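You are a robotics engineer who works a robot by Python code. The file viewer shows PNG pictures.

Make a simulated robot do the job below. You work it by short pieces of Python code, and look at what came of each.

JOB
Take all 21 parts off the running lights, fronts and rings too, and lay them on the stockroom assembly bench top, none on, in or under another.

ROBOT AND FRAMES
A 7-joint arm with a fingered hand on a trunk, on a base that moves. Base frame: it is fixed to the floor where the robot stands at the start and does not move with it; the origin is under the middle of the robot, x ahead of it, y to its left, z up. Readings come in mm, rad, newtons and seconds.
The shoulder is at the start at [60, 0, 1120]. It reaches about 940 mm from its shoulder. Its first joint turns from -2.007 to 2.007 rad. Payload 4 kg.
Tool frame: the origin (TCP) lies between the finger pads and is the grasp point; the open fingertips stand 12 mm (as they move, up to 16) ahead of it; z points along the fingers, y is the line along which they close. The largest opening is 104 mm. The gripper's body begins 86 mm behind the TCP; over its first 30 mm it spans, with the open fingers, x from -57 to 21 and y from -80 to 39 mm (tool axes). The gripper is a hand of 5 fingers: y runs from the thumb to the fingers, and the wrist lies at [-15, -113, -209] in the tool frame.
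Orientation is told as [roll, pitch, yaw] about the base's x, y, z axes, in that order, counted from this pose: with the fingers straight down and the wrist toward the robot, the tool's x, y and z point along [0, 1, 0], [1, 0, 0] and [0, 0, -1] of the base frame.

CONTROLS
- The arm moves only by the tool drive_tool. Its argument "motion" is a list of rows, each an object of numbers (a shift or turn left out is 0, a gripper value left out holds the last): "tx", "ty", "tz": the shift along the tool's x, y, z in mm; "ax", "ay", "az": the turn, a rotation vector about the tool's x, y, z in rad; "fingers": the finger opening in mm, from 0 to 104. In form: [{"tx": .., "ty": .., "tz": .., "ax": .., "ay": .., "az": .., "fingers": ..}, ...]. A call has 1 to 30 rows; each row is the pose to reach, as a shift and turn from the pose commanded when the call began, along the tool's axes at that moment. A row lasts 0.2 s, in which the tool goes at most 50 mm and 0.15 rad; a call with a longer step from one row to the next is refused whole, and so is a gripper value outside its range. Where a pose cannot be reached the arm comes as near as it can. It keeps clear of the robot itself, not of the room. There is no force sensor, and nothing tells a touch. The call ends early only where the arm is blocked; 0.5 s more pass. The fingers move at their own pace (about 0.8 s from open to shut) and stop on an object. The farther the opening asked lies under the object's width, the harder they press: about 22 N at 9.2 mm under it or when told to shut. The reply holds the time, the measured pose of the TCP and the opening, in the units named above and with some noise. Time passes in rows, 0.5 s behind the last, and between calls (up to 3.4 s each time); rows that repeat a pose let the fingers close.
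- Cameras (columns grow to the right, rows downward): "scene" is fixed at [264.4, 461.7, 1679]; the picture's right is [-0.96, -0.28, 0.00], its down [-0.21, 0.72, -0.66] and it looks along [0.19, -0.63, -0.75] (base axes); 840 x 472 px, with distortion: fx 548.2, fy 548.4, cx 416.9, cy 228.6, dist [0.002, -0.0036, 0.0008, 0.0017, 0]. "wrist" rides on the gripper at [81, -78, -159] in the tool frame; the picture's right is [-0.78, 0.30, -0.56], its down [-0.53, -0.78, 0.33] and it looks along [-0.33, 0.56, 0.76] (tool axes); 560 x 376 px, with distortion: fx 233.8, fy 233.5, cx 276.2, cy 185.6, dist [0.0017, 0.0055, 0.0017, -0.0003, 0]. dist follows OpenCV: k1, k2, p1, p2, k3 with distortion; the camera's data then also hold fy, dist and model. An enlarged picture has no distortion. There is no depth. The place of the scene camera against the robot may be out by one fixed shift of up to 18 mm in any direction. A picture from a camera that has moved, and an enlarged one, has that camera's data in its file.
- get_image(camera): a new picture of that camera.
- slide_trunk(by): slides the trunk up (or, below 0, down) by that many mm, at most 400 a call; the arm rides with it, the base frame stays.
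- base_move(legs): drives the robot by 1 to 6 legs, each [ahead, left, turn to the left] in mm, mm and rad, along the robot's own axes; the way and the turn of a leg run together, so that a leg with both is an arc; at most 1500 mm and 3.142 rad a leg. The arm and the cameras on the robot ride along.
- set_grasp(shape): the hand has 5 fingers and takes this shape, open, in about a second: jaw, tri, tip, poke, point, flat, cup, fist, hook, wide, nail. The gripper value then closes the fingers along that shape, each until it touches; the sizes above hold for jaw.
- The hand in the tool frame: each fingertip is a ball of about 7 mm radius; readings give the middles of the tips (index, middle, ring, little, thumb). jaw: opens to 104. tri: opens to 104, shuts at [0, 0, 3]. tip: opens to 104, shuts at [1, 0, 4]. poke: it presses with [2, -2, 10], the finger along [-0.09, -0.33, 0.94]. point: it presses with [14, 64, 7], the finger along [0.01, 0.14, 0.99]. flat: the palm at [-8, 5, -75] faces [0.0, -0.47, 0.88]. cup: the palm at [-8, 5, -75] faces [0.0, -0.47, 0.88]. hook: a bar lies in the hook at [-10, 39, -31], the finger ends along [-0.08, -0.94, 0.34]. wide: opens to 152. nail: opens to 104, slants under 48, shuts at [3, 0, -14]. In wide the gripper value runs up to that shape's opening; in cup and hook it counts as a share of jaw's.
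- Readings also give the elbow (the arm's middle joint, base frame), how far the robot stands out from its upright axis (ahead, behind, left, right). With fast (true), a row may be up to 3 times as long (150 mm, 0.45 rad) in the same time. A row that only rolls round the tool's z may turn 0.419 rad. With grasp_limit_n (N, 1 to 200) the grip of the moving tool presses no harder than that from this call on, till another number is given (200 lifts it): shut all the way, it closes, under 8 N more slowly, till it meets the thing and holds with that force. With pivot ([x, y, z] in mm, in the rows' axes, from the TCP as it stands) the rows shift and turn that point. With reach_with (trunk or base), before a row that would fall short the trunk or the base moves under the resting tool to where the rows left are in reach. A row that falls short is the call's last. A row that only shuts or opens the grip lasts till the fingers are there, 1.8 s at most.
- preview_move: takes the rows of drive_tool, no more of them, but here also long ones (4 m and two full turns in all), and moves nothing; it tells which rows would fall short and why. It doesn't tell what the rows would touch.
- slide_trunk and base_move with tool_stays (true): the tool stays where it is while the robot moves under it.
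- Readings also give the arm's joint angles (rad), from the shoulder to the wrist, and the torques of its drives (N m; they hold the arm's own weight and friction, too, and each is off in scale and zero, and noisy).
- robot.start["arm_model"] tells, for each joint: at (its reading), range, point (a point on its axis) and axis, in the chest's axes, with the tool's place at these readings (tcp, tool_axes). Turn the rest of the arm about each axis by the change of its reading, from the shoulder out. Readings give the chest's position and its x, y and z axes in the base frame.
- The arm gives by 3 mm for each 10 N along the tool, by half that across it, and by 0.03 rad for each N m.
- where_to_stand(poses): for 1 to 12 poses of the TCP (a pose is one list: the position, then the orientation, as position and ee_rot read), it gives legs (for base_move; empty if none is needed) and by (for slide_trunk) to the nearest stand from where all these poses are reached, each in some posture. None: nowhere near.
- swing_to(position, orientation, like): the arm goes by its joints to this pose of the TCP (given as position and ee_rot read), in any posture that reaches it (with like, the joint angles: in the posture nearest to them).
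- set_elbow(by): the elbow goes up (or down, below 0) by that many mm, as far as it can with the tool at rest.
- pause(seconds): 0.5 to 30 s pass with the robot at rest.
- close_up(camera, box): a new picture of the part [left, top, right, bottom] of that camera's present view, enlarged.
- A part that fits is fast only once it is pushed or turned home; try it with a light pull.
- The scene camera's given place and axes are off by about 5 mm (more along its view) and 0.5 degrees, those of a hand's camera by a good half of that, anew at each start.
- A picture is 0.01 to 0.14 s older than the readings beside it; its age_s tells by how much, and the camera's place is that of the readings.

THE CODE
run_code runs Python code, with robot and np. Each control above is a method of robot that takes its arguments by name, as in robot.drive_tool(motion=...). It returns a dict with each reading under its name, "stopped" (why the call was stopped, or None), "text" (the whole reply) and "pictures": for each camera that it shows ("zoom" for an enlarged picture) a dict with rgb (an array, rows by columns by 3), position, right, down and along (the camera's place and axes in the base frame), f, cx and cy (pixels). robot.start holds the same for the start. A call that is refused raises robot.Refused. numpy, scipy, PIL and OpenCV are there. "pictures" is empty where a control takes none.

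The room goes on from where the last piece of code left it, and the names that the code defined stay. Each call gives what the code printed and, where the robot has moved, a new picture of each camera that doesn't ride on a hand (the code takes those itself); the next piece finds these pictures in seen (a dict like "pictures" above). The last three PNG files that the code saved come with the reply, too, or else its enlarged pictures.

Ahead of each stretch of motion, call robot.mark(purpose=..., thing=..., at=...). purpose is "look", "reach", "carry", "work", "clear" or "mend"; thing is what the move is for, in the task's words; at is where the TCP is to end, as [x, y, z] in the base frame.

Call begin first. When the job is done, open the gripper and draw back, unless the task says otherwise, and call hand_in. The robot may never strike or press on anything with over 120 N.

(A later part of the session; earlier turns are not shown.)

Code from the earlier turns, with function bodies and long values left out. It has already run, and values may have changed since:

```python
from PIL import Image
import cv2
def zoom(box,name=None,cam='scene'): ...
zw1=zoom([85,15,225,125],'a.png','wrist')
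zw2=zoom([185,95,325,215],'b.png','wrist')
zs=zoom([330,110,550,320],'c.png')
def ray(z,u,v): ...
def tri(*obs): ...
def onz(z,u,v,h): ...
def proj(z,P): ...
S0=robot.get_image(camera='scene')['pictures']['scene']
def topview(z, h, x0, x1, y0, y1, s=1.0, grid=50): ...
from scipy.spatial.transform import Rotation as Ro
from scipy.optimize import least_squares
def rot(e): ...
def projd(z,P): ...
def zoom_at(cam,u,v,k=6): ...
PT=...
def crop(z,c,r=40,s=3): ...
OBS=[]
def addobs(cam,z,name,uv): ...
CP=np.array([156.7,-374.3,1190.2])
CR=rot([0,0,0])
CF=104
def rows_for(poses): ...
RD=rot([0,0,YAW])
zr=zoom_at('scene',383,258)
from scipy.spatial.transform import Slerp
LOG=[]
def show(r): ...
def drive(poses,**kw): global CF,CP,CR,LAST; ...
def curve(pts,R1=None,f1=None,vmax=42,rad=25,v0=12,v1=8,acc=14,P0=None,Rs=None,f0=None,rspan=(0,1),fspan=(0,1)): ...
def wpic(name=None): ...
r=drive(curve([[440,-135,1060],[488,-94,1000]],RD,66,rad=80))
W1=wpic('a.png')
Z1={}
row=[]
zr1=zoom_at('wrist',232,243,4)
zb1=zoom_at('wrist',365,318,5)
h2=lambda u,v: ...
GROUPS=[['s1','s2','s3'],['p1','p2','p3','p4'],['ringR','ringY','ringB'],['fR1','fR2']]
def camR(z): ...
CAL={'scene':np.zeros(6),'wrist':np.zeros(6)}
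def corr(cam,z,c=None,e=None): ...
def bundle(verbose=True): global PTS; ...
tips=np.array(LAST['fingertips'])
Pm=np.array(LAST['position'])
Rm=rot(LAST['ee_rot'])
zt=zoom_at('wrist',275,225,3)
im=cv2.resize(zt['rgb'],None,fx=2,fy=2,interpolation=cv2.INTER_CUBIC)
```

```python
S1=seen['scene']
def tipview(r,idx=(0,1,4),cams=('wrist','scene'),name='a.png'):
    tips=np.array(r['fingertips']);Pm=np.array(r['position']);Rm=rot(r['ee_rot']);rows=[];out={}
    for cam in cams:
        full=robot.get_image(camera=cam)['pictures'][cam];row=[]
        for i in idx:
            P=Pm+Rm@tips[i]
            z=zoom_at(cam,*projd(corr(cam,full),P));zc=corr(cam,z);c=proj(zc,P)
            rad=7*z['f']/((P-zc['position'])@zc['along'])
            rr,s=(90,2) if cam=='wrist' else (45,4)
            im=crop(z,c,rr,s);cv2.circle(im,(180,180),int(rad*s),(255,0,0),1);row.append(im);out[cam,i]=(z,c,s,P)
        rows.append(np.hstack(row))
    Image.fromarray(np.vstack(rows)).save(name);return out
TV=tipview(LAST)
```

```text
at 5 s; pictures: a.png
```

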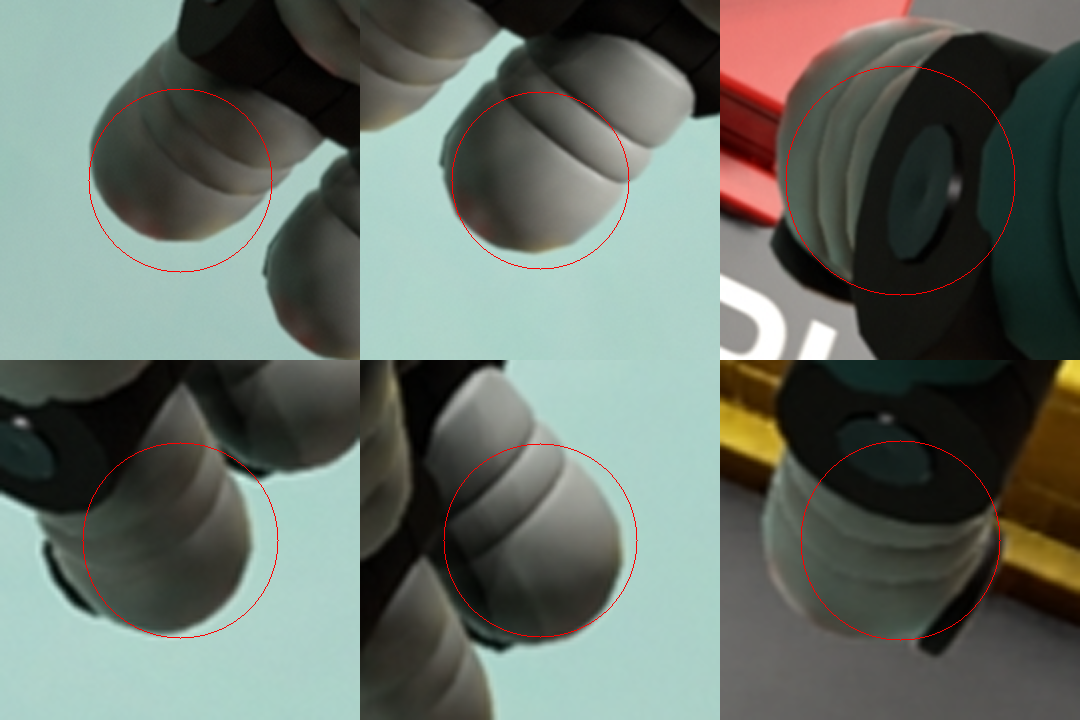

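```python
FIX=[]
for (cam,i),off in {('wrist',0):(0,-29),('wrist',1):(-7,-17),('wrist',4):(-4,-36),('scene',0):(-25,-4),('scene',1):(-13,4),('scene',4):(-34,-2)}.items():
    z,c,s,P=TV[cam,i];FIX.append((cam,{k:v for k,v in z.items() if k!='rgb'},P,c+np.array(off)/s))
def bundle(verbose=True):
    global PTS
    names=sorted({o[2] for o in OBS})
    keys=sorted({tuple(np.round(o[1]['position'],1)) for o in OBS if o[0]=='wrist'})
    x0=np.r_[np.zeros(12),np.zeros(6*len(keys)),np.concatenate([tri(*[(o[1],o[3],o[4]) for o in OBS if o[2]==n])[0] for n in names])]
    o0=12+6*len(keys)
    def res(x,det=False):
        P={n:x[o0+3*i:o0+3+3*i] for i,n in enumerate(names)};r=[]
        for cam,z,n,u,v in OBS:
            if cam=='scene': zc=corr(cam,z,x[:6])
            else:
                k=keys.index(tuple(np.round(z['position'],1)));zc=corr(cam,z,x[6:12],x[12+6*k:18+6*k])
            r+=list((proj(zc,P[n])-[u,v])/1.2)
        if det: return P,np.array(r).reshape(-1,2)
        for cam,z,Q,uv in FIX:
            zc=corr(cam,z,x[:6] if cam=='scene' else x[6:12])
            r+=list((proj(zc,Q)-uv)/z['f']*((Q-zc['position'])@zc['along'])/0.8)
        r+=list(x[:3]/11)+list(x[3:6]/0.007)+list(x[6:9]/2.5)+list(x[9:12]/0.004)
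        for k in range(len(keys)): r+=list(x[12+6*k:15+6*k]/0.5)+list(x[15+6*k:18+6*k]/0.0012)
        for g in GROUPS:
            zz=np.array([P[n][2] for n in g if n in P]);r+=list((zz-zz.mean())/0.2)
        return np.array(r)
    s=least_squares(res,x0,x_scale='jac',loss='soft_l1',f_scale=2)
    CAL['scene']=s.x[:6];CAL['wrist']=s.x[6:12]
    PTS,rr=res(s.x,True);sd=np.sqrt(np.diag(np.linalg.inv(s.jac.T@s.jac)))
    if verbose:
        print('scene',s.x[:3],s.x[3:6]*1000,'wrist',s.x[6:9],s.x[9:12]*1000,'sd',sd[6:9],'rms',rr.std(),'max',abs(rr).max())
        for i,n in enumerate(names): print(n,PTS[n],sd[o0+3*i:o0+3+3*i])
bundle()
def zdown(z,Ptop,u,v):
    # height of the point seen at u,v that lies on the vertical through Ptop
    o,d=ray(z,u,v);t=((Ptop[:2]-o[:2])@d[:2])/(d[:2]@d[:2]);return (o+t*d)[2]
zc=corr('scene',zr)
hp=PTS['s1'][2]-0.5
C=onz(zc,199,383,hp);print('plate corner',C,'bottom',zdown(zc,C,201,400))
print('front seam',zdown(zc,PTS['fR2'],429,366),'frame top at',zdown(zc,PTS['fR2'],429,378))
for uv in [(294,283),(429,341),(540,191)]: print('front',onz(zc,*uv,PTS['fR1'][2]))
for uv in [(276,321),(441,392),(561,222)]: print('frame',onz(zc,*uv,PTS['kR1'][2]))
for uv in [(342,186),(487,180),(372,185),(456,183)]: print('ring',onz(zc,*uv,PTS['ringR'][2]))
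```

```text
scene [  5.2   2.9 -22.9] [ 2.2  1.7 -0.8] wrist [0.8 2.2 0.1] [-3.2  2.1 -0.5] sd [0.6 0.7 1.7] rms 0.18752581553064418 max 0.5643247464749853
fR1 [516.7 -71.7 913.3] [0.8 1.2 1.7]
fR2 [471.  -62.4 913.3] [0.7 1.1 1.7]
kR1 [521.8 -67.  898.1] [0.9 1.2 2. ]
p1 [ 370.8 -391.6  895.2] [1.1 1.2 1.7]
p2 [ 355.  -465.8  895.2] [1.3 1.2 1.7]
p3 [ 550.6 -430.3  895.2] [1.4 1.3 1.7]
p4 [ 534.8 -504.3  895.2] [1.5 1.3 1.7]
ringB [ 440.6 -312.6  940.6] [0.9 1.2 1.4]
ringR [486.1 -97.7 940.5] [0.7 1.  1.4]
ringY [ 463.7 -205.   940.6] [1.  1.2 1.4]
s1 [468.8 -36.9 893.3] [0.7 1.  1.4]
s2 [527.5 -49.4 893.4] [0.8 1.  1.5]
s3 [ 399.8 -361.1  893.3] [1.  1.2 1.4]
plate corner [537.7 -42.4 892.8] bottom 884.2086818791112
front seam 901.0679132124887 frame top at 895.0462709688644
front [516.6 -71.4 913.3]
front [471.  -62.5 913.3]
front [ 456.6 -126.   913.3]
frame [521.9 -67.  898.1]
frame [465.8 -56.2 898.1]
frame [ 450.6 -127.8  898.1]
ring [506.3 -90.3 940.5]
ring [ 465.9 -104.6  940.5]
ring [497.9 -93.1 940.5]
ring [ 474.3 -100.9  940.5]
at 5 s; pictures: none, as the robot has not moved
```

```python
YAW=-0.2086;RD=rot([0,0,YAW])
A=np.array([np.cos(YAW),np.sin(YAW),0]);Lf=np.array([-np.sin(YAW),np.cos(YAW),0]);O=np.array([486.1,-97.7,0]);UZ=np.array([0,0,1.])
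def B(a,l,z): return O+a*A+l*Lf+z*UZ
def toB(P): P=np.array(P,float);return np.array([(P-O)@A,(P-O)@Lf,P[2]])
ZT=883.3
Sc=corr('scene',S0)
for n,(u,v) in dict(c1=(122,298),c2=(345,427),c3=(528,135),c4=(358,80),sh1=(211,337),sh2=(349,186),sh3=(130,292)).items():
    print(n,toB(onz(Sc,u,v,ZT)))
robot.mark(purpose='reach',thing='red ring',at=list(B(0,0,932)))
r=drive(curve([B(-0.3,0.3,965),B(-0.3,0.3,932)],RD,60,vmax=25,v1=5))
print(toB(r['position']),r['fingertips'],r['joint angles'])
z=zoom_at('wrist',276,225,3);Image.fromarray(z['rgb']).resize((1120,750),Image.BICUBIC).save('a.png')
z=zoom_at('scene',383,250,5);Image.fromarray(z['rgb']).save('b.png')
```

```text
c1 [375.3 277.3 883.3]
c2 [-100.4  283.   883.3]
c3 [ -97.3 -493.6  883.3]
c4 [ 370.1 -495.4  883.3]
sh1 [181.6 262.  883.3]
sh2 [ 175.6 -153.4  883.3]
sh3 [372.8 261.4 883.3]
t 6.2 pos [485.5, -97.6, 931.9] rot [-0.002, 0.001, -0.209] gap 59.6 stopped None | cmd [485.9 -97.3 932. ]
[ -0.6  -0.  931.9] [[9.4, 37.2, 4.0], [-9.4, 36.6, 4.1], [-24.2, -6.3, -55.9], [-36.1, -8.1, -62.2], [0.1, -37.8, 3.5]] [0.478, 0.424, 0.225, 2.178, 0.367, -0.101, -0.473]
at 6 s; pictures: scene, a.png, b.png
```

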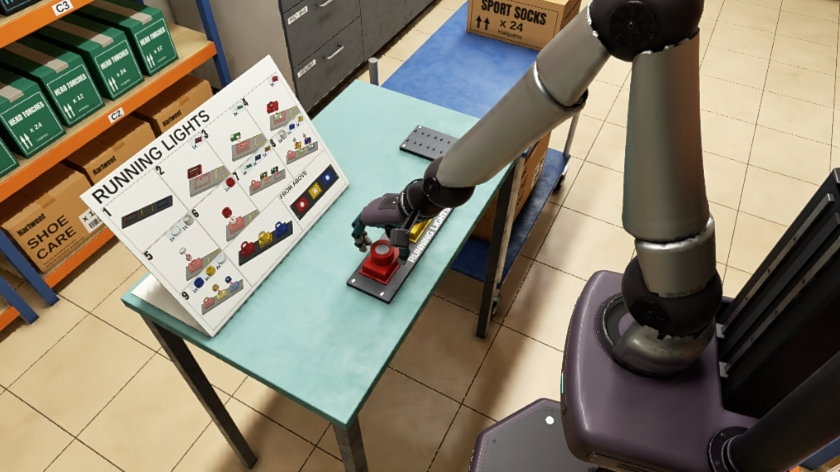

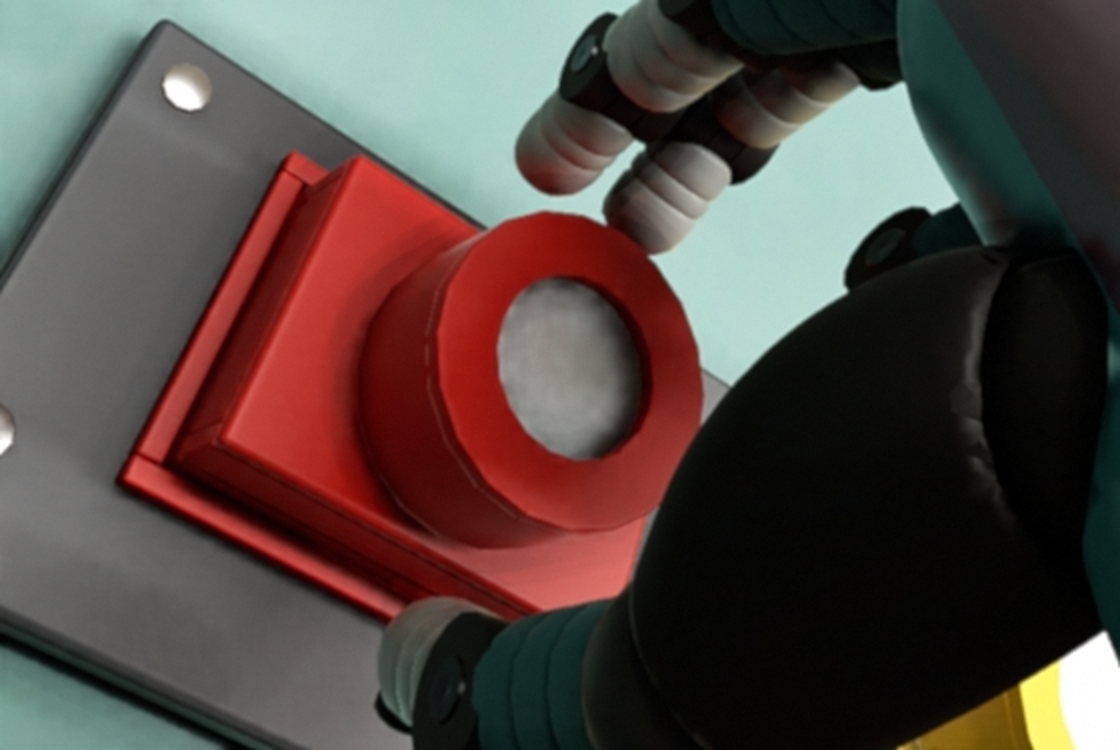

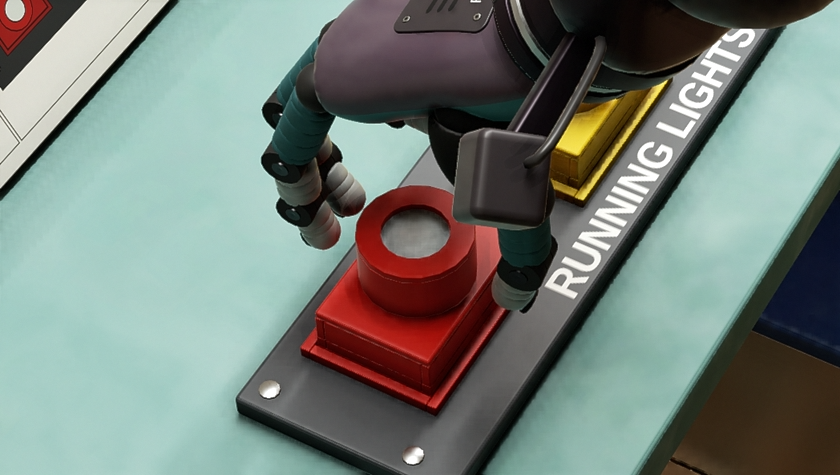

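```python
def look(P=None,ks=5,kw=3,uvw=(276,225)):
    z1=zoom_at('wrist',*uvw,kw);Image.fromarray(z1['rgb']).resize((1120,750),Image.BICUBIC).save('a.png')
    z2=zoom_at('scene',*projd(Sc,CP if P is None else P),ks);Image.fromarray(z2['rgb']).save('b.png')
    return corr('wrist',z1),corr('scene',z2)
def ups(dzs,f=None): return [(CP+UZ*d,CR,f) for d in dzs]
robot.mark(purpose='work',thing='red ring',at=list(B(0,0,944)))
r=drive([(CP,CR,28)]);print(r['fingertips'],r['joint torques'])
r=drive(ups([2,4,6,9,12]));print(r['fingertips'],r['joint torques'])
zw,zc=look()
```

```text
t 7.7 pos [485.9, -97.4, 932.0] rot [0.0, 0.001, -0.207] gap 33.0 stopped None | cmd [485.9 -97.3 932. ]
[[8.3, 23.9, 3.8], [-9.5, 25.4, 3.4], [-23.6, -6.8, -62.2], [-35.6, -6.8, -68.2], [0.4, -25.6, 3.2]] [1.46, -12.16, 0.51, -2.93, 0.14, -0.27, 0.07]
t 9.8 pos [485.6, -98.4, 944.2] rot [-0.002, 0.002, -0.207] gap 34.0 stopped None | cmd [485.9 -97.3 944. ]
[[8.3, 23.9, 3.8], [-9.5, 25.4, 3.4], [-24.5, -5.0, -65.6], [-37.0, -5.0, -69.6], [0.4, -25.6, 3.2]] [0.68, -12.44, 0.35, -4.39, 0.25, -0.66, 0.12]
at 10 s; pictures: scene, a.png, b.png
```

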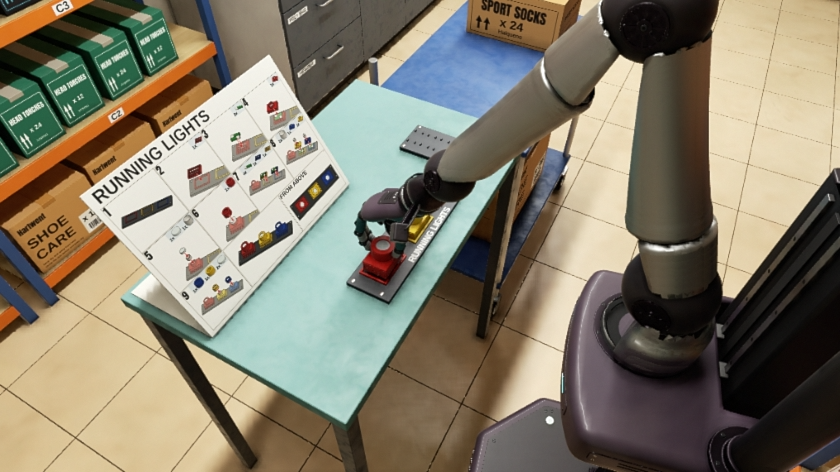

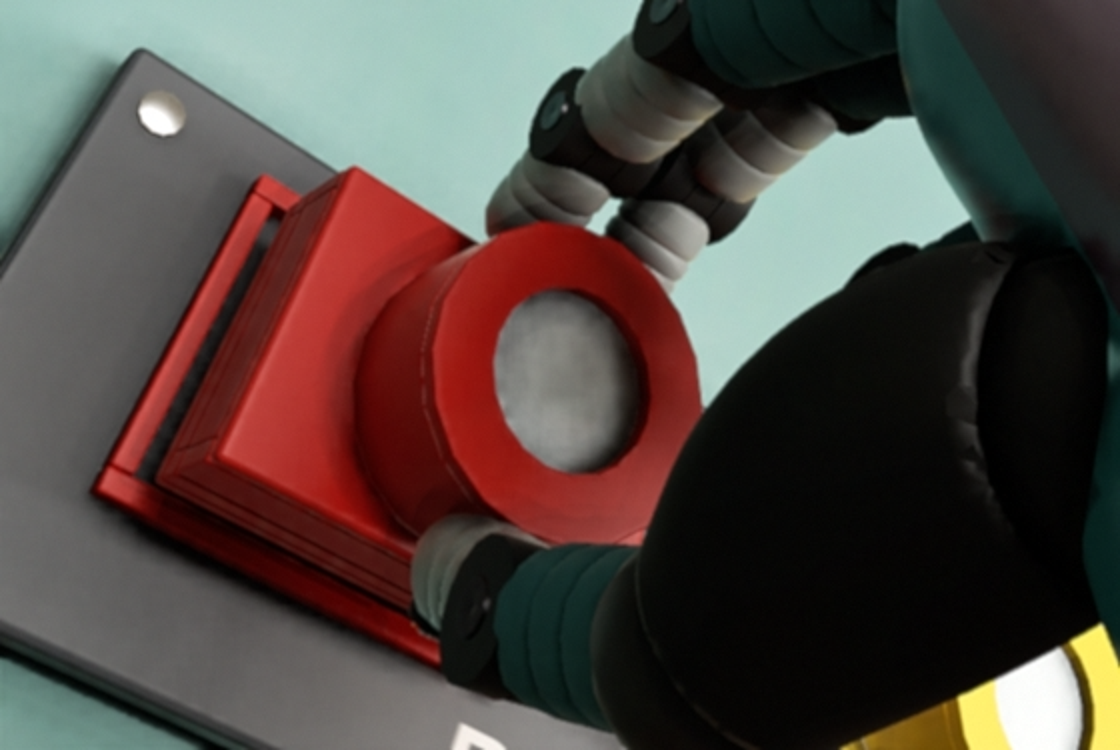

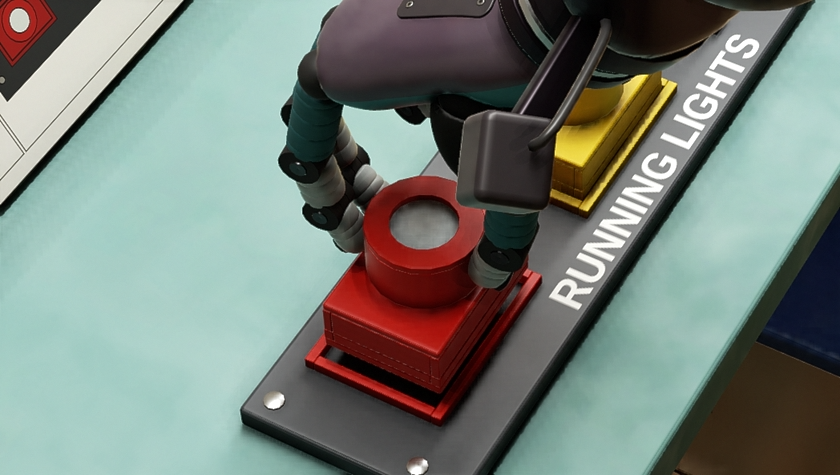

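```python
z=zoom_at('wrist',222,240,6);Image.fromarray(z['rgb']).resize((1120,750),Image.BICUBIC).save('a.png')
z=zoom_at('scene',383,262,6);Image.fromarray(z['rgb'][130:430,230:660]).resize((1290,900),Image.BICUBIC).save('b.png')
z=zoom_at('wrist',290,60,3);Image.fromarray(z['rgb']).resize((1120,750),Image.BICUBIC).save('c.png')
```

```text
at 10 s; pictures: a.png, b.png, c.png
```

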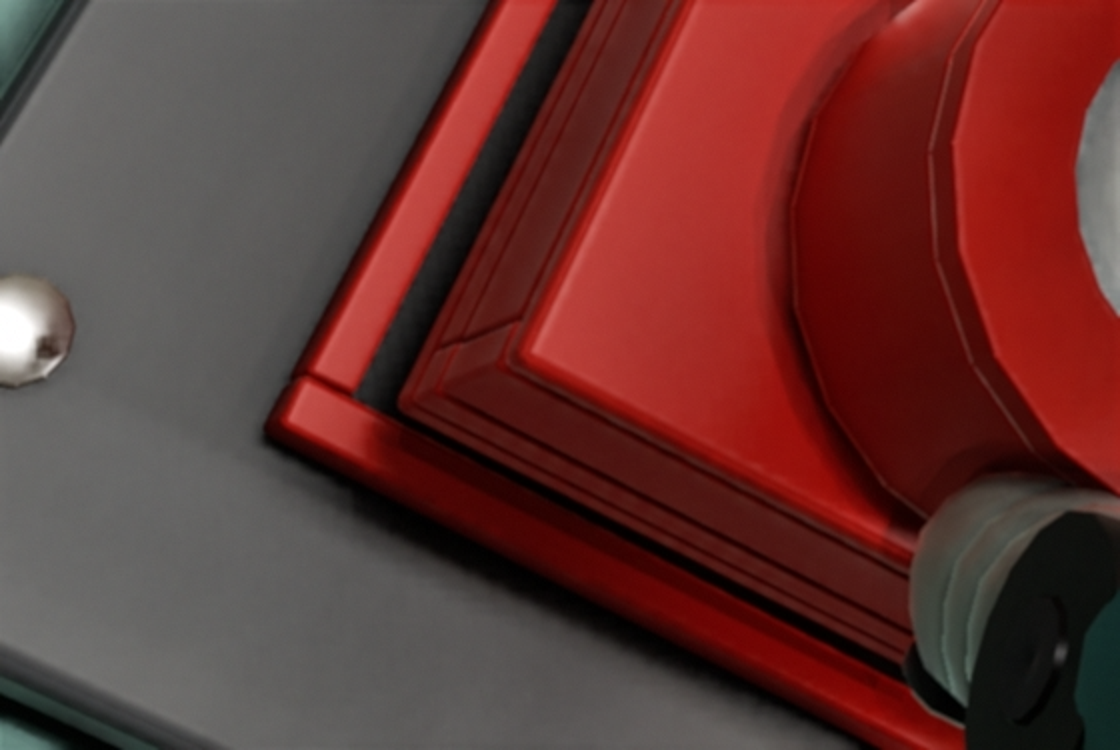

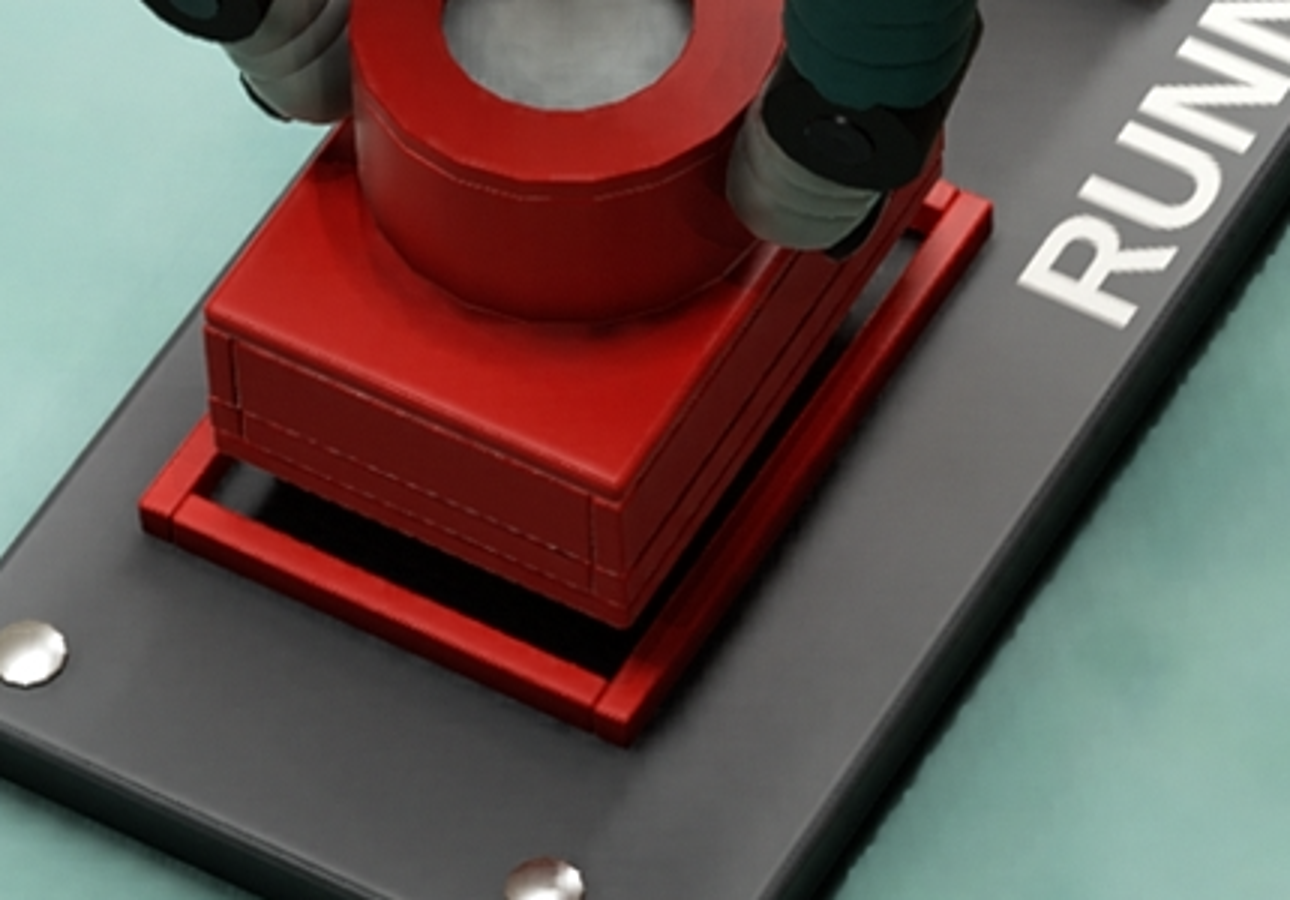

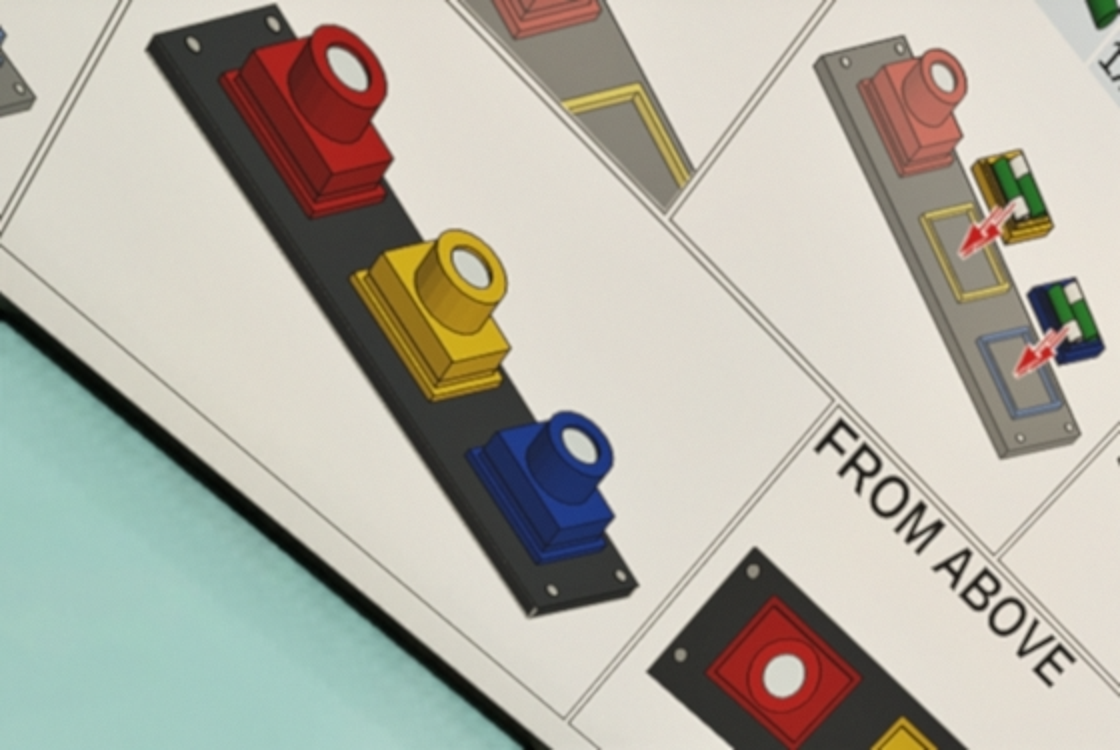

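```python
zwa=corr('wrist',zoom_at('wrist',222,240,6));zsa=corr('scene',zoom_at('scene',383,262,6))
c3=lambda u,v:((u+.5)/3-.5+230,(v+.5)/3-.5+130)
p,e=tri((zwa,*h2(523,355)),(zsa,*c3(623,488)));print('front top near-left',toB(p),e)
print('front top far-left',toB(onz(zsa,*c3(206,308),p[2])))
q,e=tri((zwa,*h2(400,405)),(zsa,*c3(628,628)));print('back bottom',toB(q),e)
q,e=tri((zwa,*h2(355,397)),(zsa,*c3(608,681)));print('frame inner',toB(q),e)
print('frame inner far',toB(onz(zsa,*c3(188,494),q[2])))
q2,e=tri((zwa,*h2(272,425)),(zsa,*c3(627,722)));print('frame outer',toB(q2),e)
print('frame outer far',toB(onz(zsa,*c3(141,500),q2[2])),toB(onz(zsa,*c3(991,203),q2[2])))
print('before',toB(PTS['fR1']),toB(PTS['fR2']))
```

```text
front top near-left [-26.1  33.1 930.2] [0.6, 0.6]
front top far-left [ 20.5  33.5 930.2]
back bottom [-25.7  33.1 907. ] [0.4, 0.4]
frame inner [-24.   34.3 898.3] [0.2, 0.2]
frame inner far [ 24.7  34.4 898.3]
frame outer [-29.   39.1 900.6] [0.2, 0.2]
frame outer far [ 27.4  38.7 900.6] [-29.1 -35.1 900.6]
before [ 24.6  31.8 913.3] [-22.1  31.4 913.3]
at 10 s; pictures: 064_zoom.png, 065_zoom.png
```

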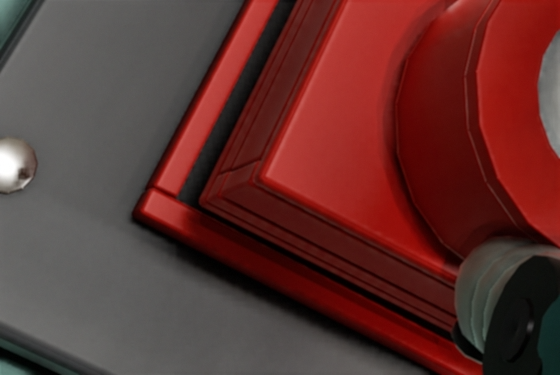

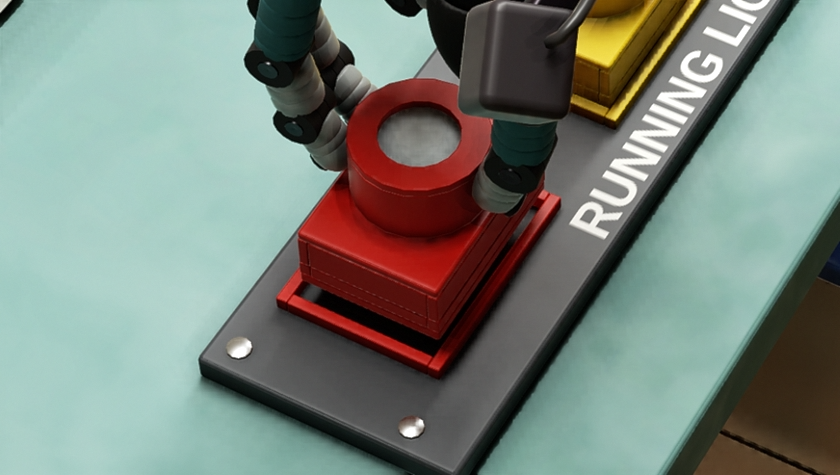

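```python
def over(z,lines,box=None,s=3,name=None):
    im=z['rgb'];x0=y0=0
    if box: x0,y0=box[:2];im=im[box[1]:box[3],box[0]:box[2]]
    im=cv2.resize(im,None,fx=s,fy=s,interpolation=cv2.INTER_CUBIC).copy()
    for pts,col in lines:
        q=np.array([(proj(z,P)-[x0,y0]+.5)*s-.5 for P in pts])
        cv2.polylines(im,[np.round(q*16).astype(np.int32)],False,col,1,cv2.LINE_AA,4)
    if name: Image.fromarray(im).save(name)
    return im
def rect(a,l,z,wa,wl,th=0):
    c,s=np.cos(th),np.sin(th)
    return [B(a+c*i*wa/2-s*j*wl/2,l+s*i*wa/2+c*j*wl/2,z) for i,j in ((1,1),(-1,1),(-1,-1),(1,-1),(1,1))]
def circ(a,l,z,d): return [B(a+d/2*np.cos(t),l+d/2*np.sin(t),z) for t in np.linspace(0,2*np.pi,49)]
G,Cy,Ye=(0,255,0),(0,255,255),(255,255,0)
def model(a,l,dz): return [(rect(a,l,913.3+dz,46.6,64.6),G),(rect(a,l,893+dz,46.6,64.6),Ye),(circ(a,l,940.5+dz,42.5),G),(rect(0.6,-0.3,898.1,57,75),Cy),(rect(0.6,-0.3,898.1,49,67),Cy)]
over(corr('scene',zr),model(0.6,-0.3,0),(250,100,600,420),3,'a.png')
over(zsa,model(-1.2,-1.0,12),(250,70,600,400),3,'b.png')
over(corr('wrist',zr1),model(0.6,-0.3,0),(70,30,440,370),3,'c.png');
```

```text
at 10 s; pictures: a.png, b.png, c.png
```

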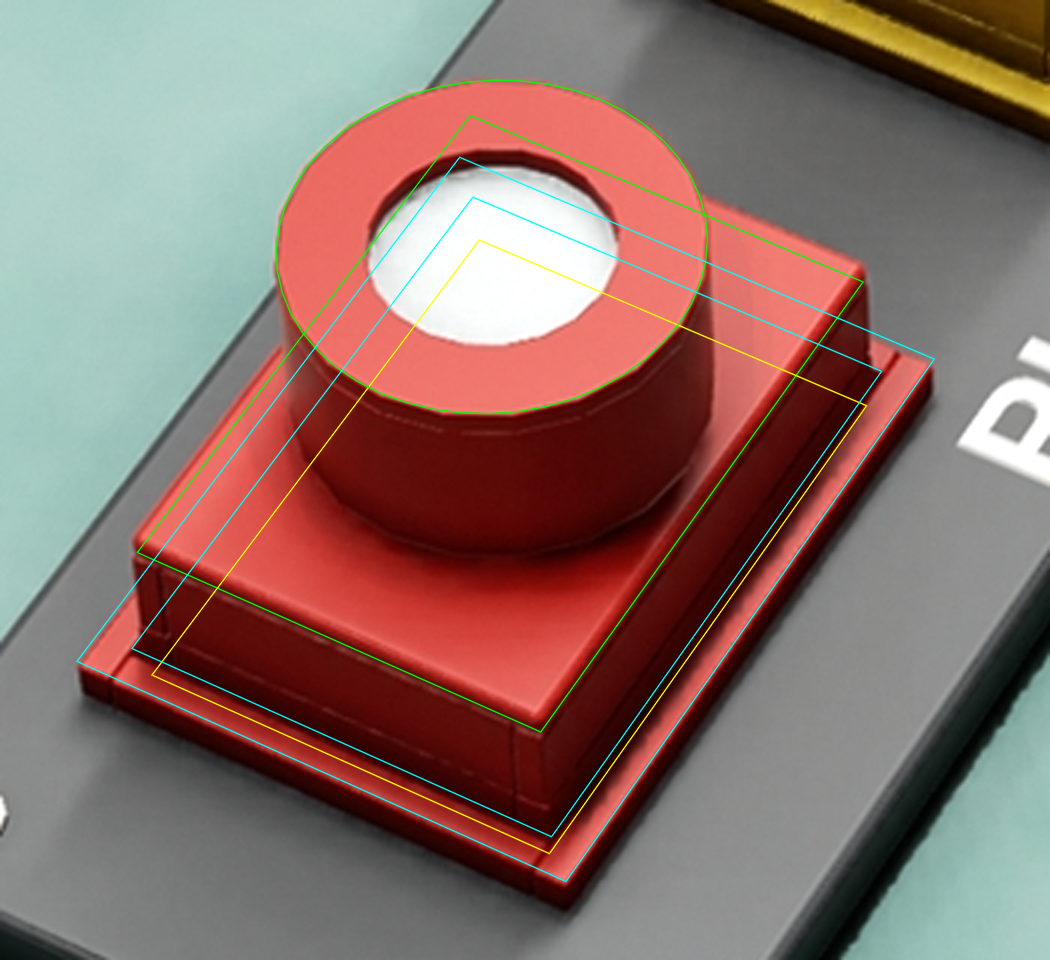

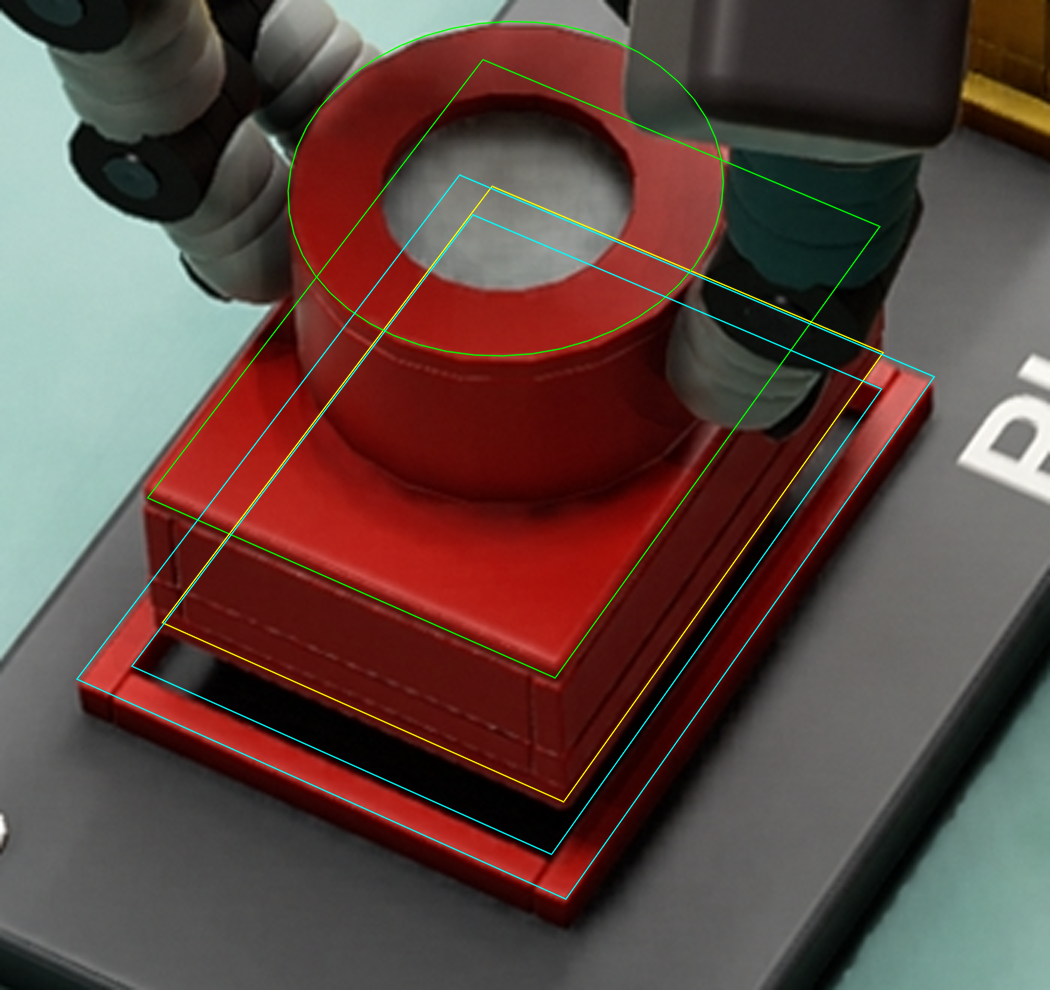

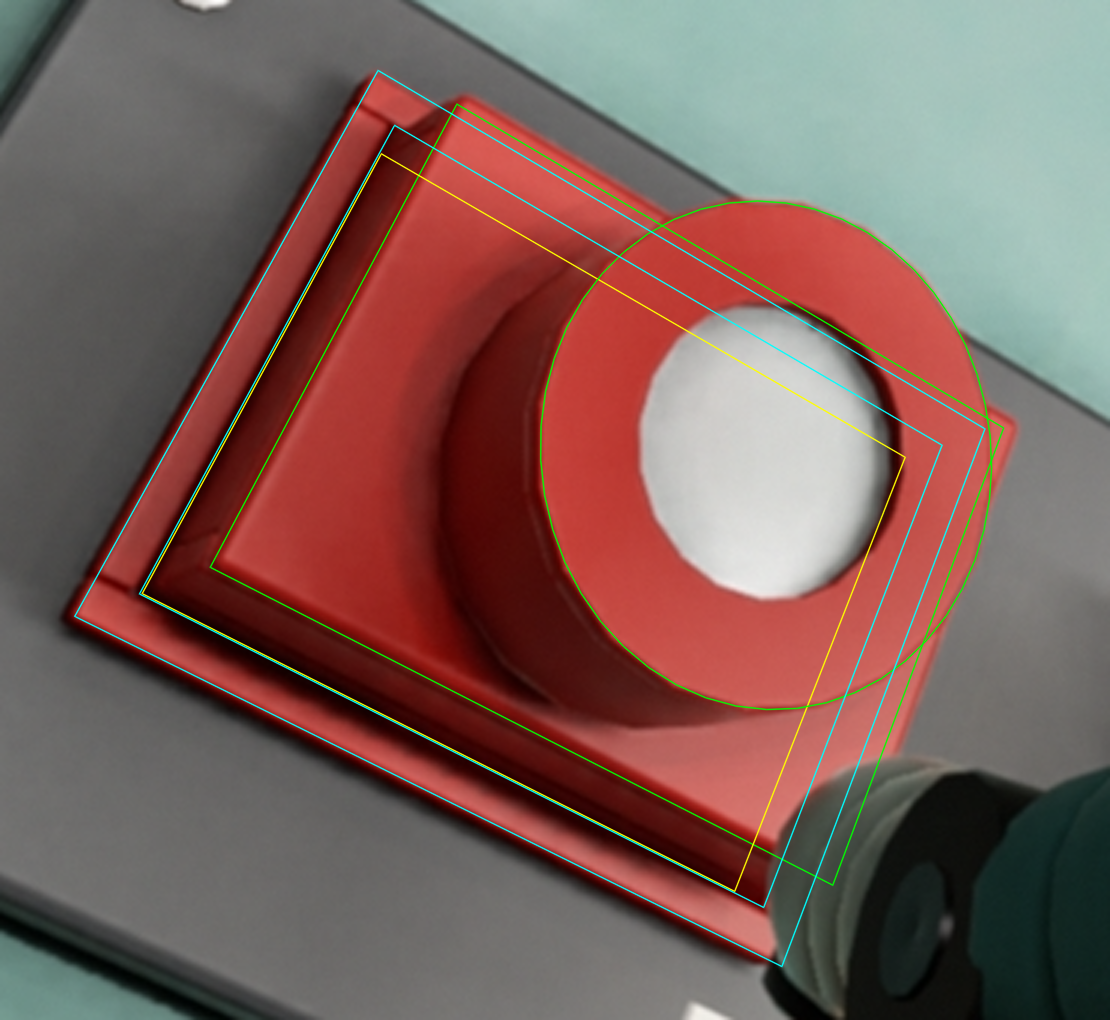

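```python
robot.mark(purpose='work',thing='red ring',at=list(B(1.5,0.6,932)))
P=B(1.5,0.6,932)
r=drive([(B(1.5,0.6,941),RD,None),(B(1.5,0.6,937),RD,None),(B(1.5,0.6,934),RD,None),(P,RD,None)])
print(r['joint torques'])
zsb=corr('scene',zoom_at('scene',383,262,6))
over(zsb,model(0.6,-0.3,0),(250,70,600,400),3,'a.png');
```

```text
t 10.9 pos [488.1, -96.7, 936.5] rot [-0.002, -0.002, -0.206] gap 34.2 stopped None | cmd [487.7 -97.4 932. ]
[1.44, -9.02, 0.35, -1.98, 0.13, -0.26, 0.08]
at 11 s; pictures: scene, a.png
```

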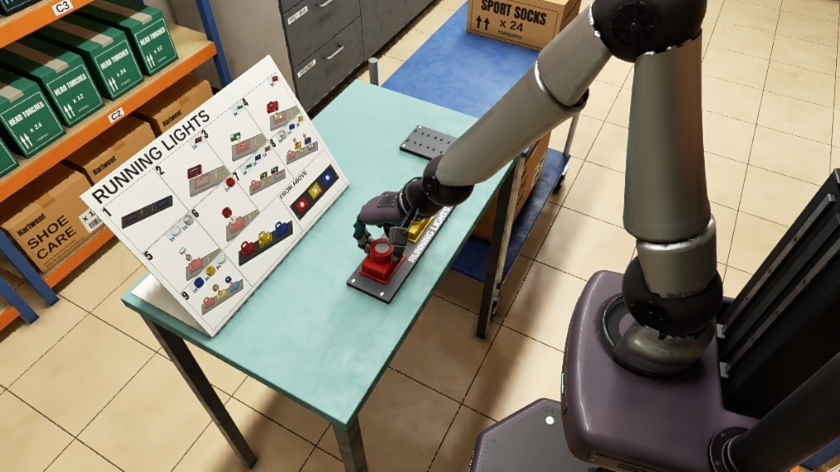

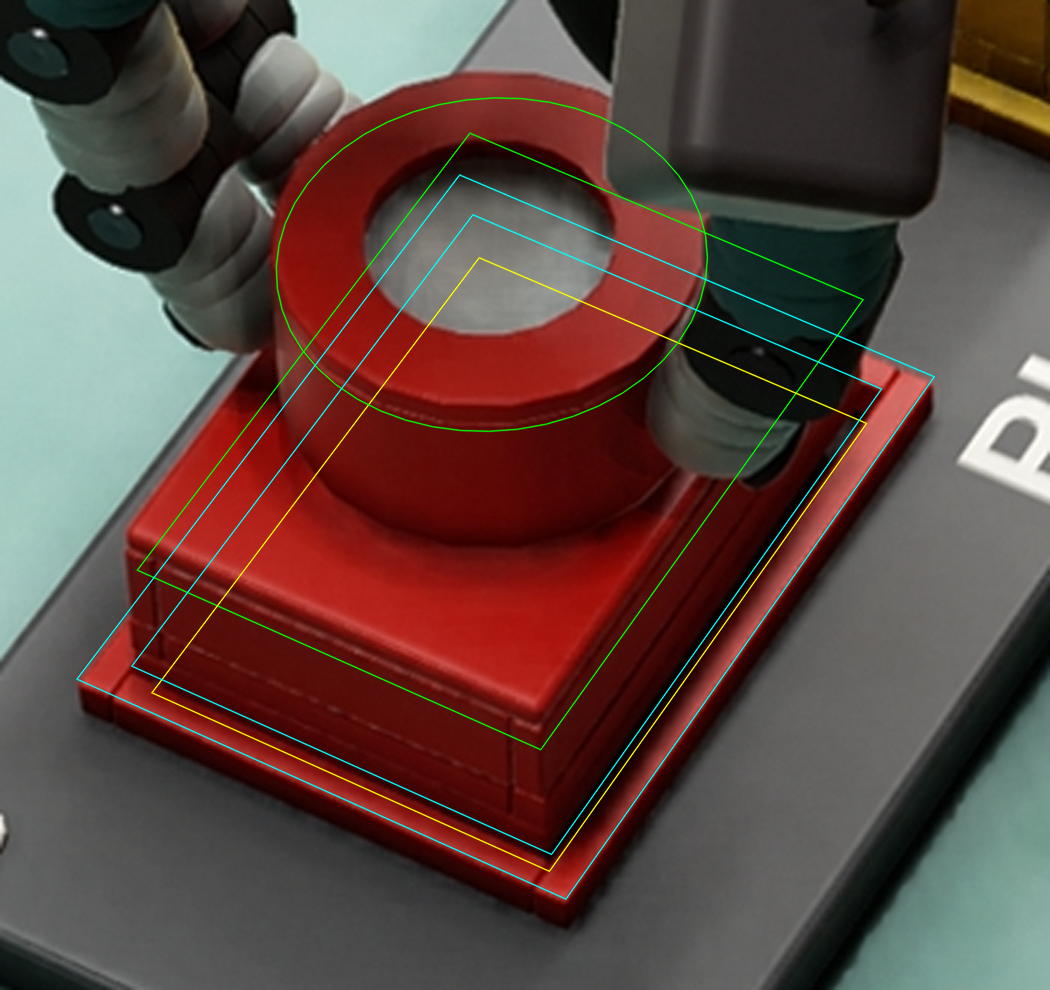

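```python
z=zoom_at('wrist',228,235,5);Image.fromarray(z['rgb']).resize((1120,750),Image.BICUBIC).save('a.png')
im=zsb['rgb'].astype(float);im=(255*(im/255)**0.6).astype(np.uint8)
Image.fromarray(im[170:400,260:590]).resize((1320,920),Image.BICUBIC).save('b.png')
im=zr['rgb'].astype(float);im=(255*(im/255)**0.6).astype(np.uint8)
Image.fromarray(im[194:424,260:590]).resize((1320,920),Image.BICUBIC).save('c.png')
print(zsb['cx'],zsb['cy'],zr['cx'],zr['cy'])
```

```text
623.6 36.9 623.6 61.0
at 11 s; pictures: a.png, b.png, c.png
```

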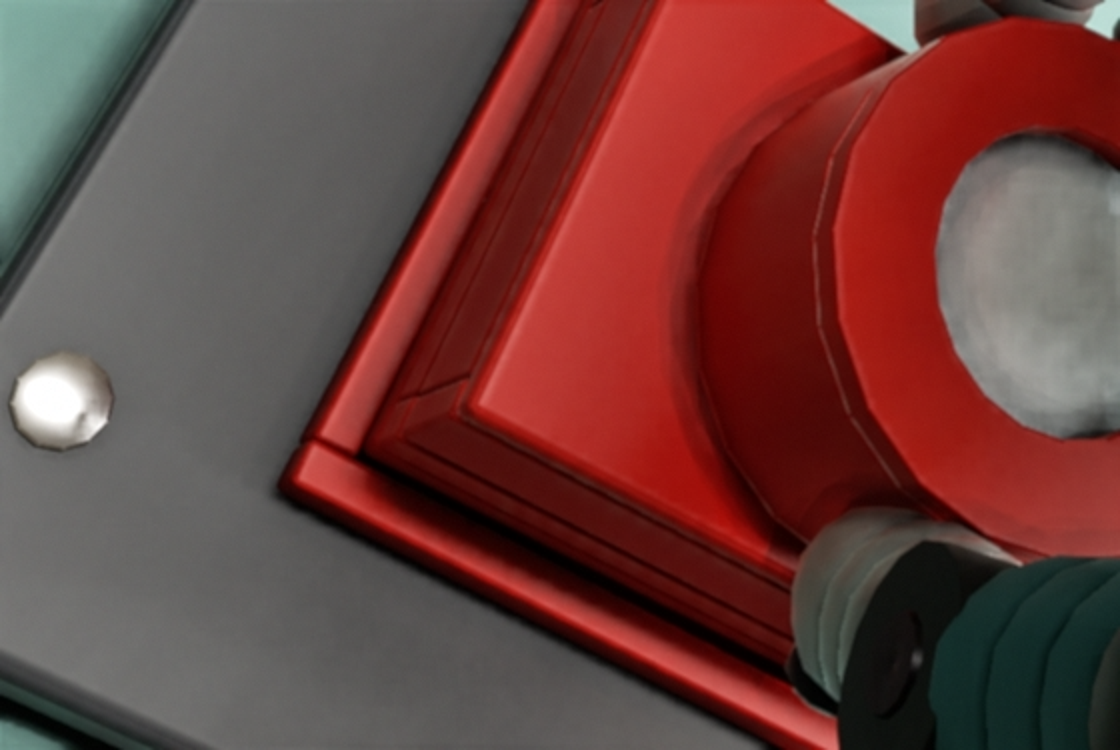

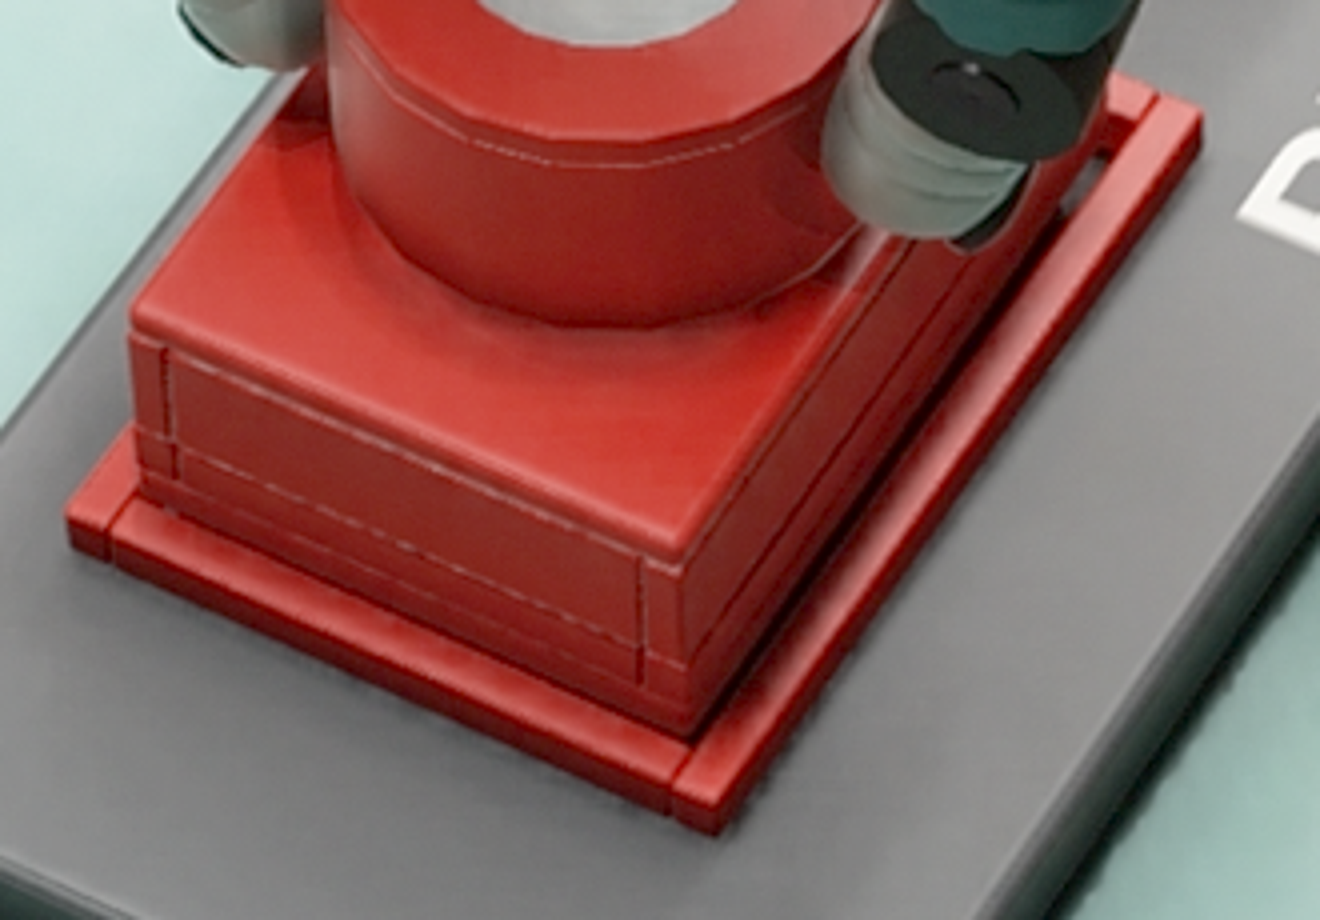

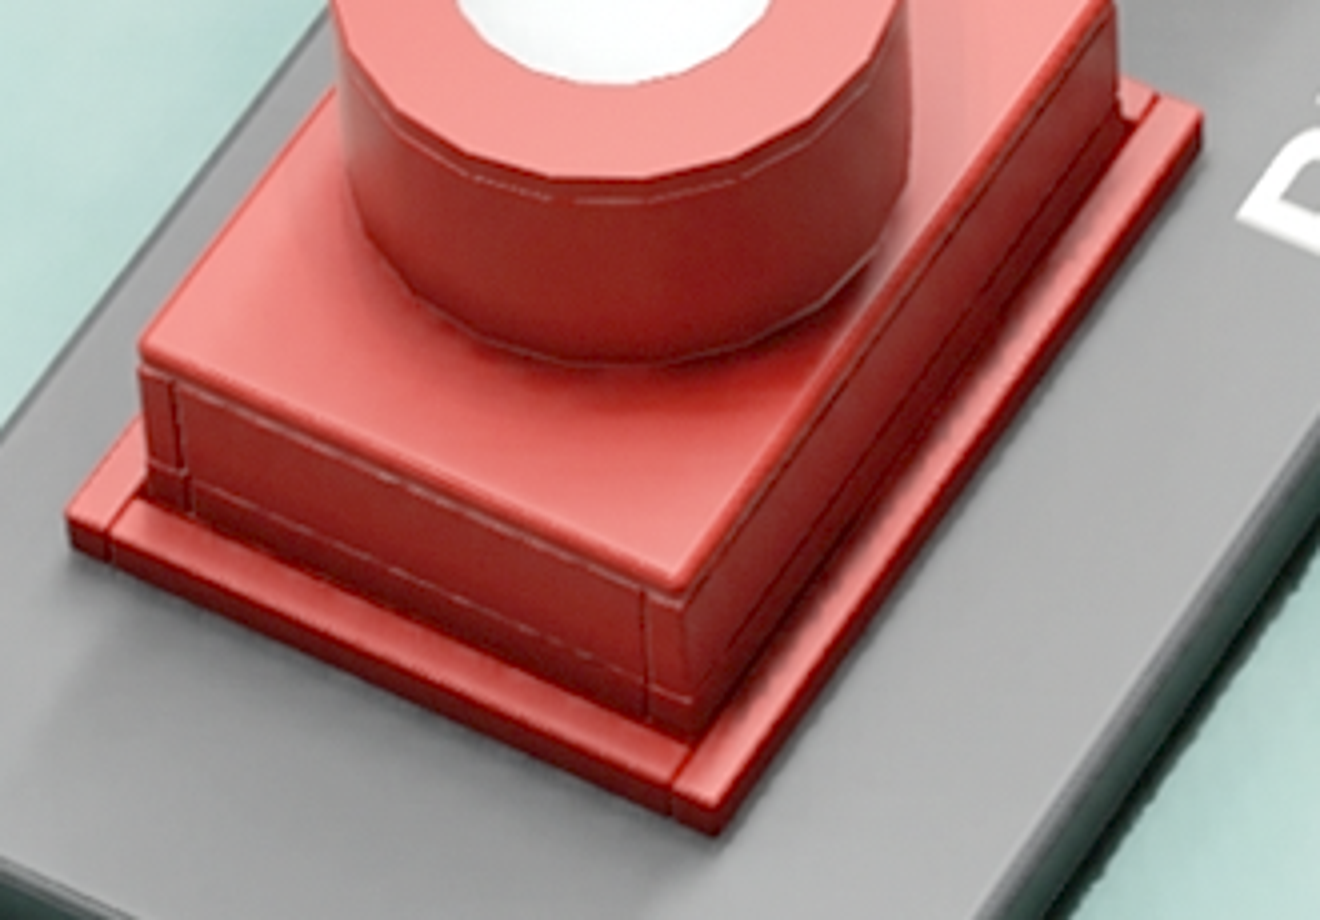

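```python
robot.mark(purpose='mend',thing='red light',at=list(B(0.8,0.2,932.5)))
R1=rot([0,0,YAW-0.010])
r=drive([(B(1.5,0.6,937.5),RD,None),(B(0.8,0.2,937.5),R1,None),(B(0.8,0.2,935),R1,None),(B(0.8,0.2,932.5),R1,None)])
print(r['joint torques'])
def nestview(name='b.png',uv=(383,262)):
    z=corr('scene',zoom_at('scene',*uv,6))
    im=z['rgb'].astype(float);im=(255*(im/255)**0.6).astype(np.uint8)
    Image.fromarray(im[80:400,260:590]).resize((1155,1120),Image.BICUBIC).save(name);return z
zsb=nestview()
```

```text
t 12.1 pos [487.1, -98.5, 933.9] rot [-0.003, 0.0, -0.218] gap 33.7 stopped None | cmd [486.9 -97.7 932.5]
[1.53, -12.15, 0.92, -4.12, 0.1, -0.82, 0.15]
at 12 s; pictures: scene, b.png
```

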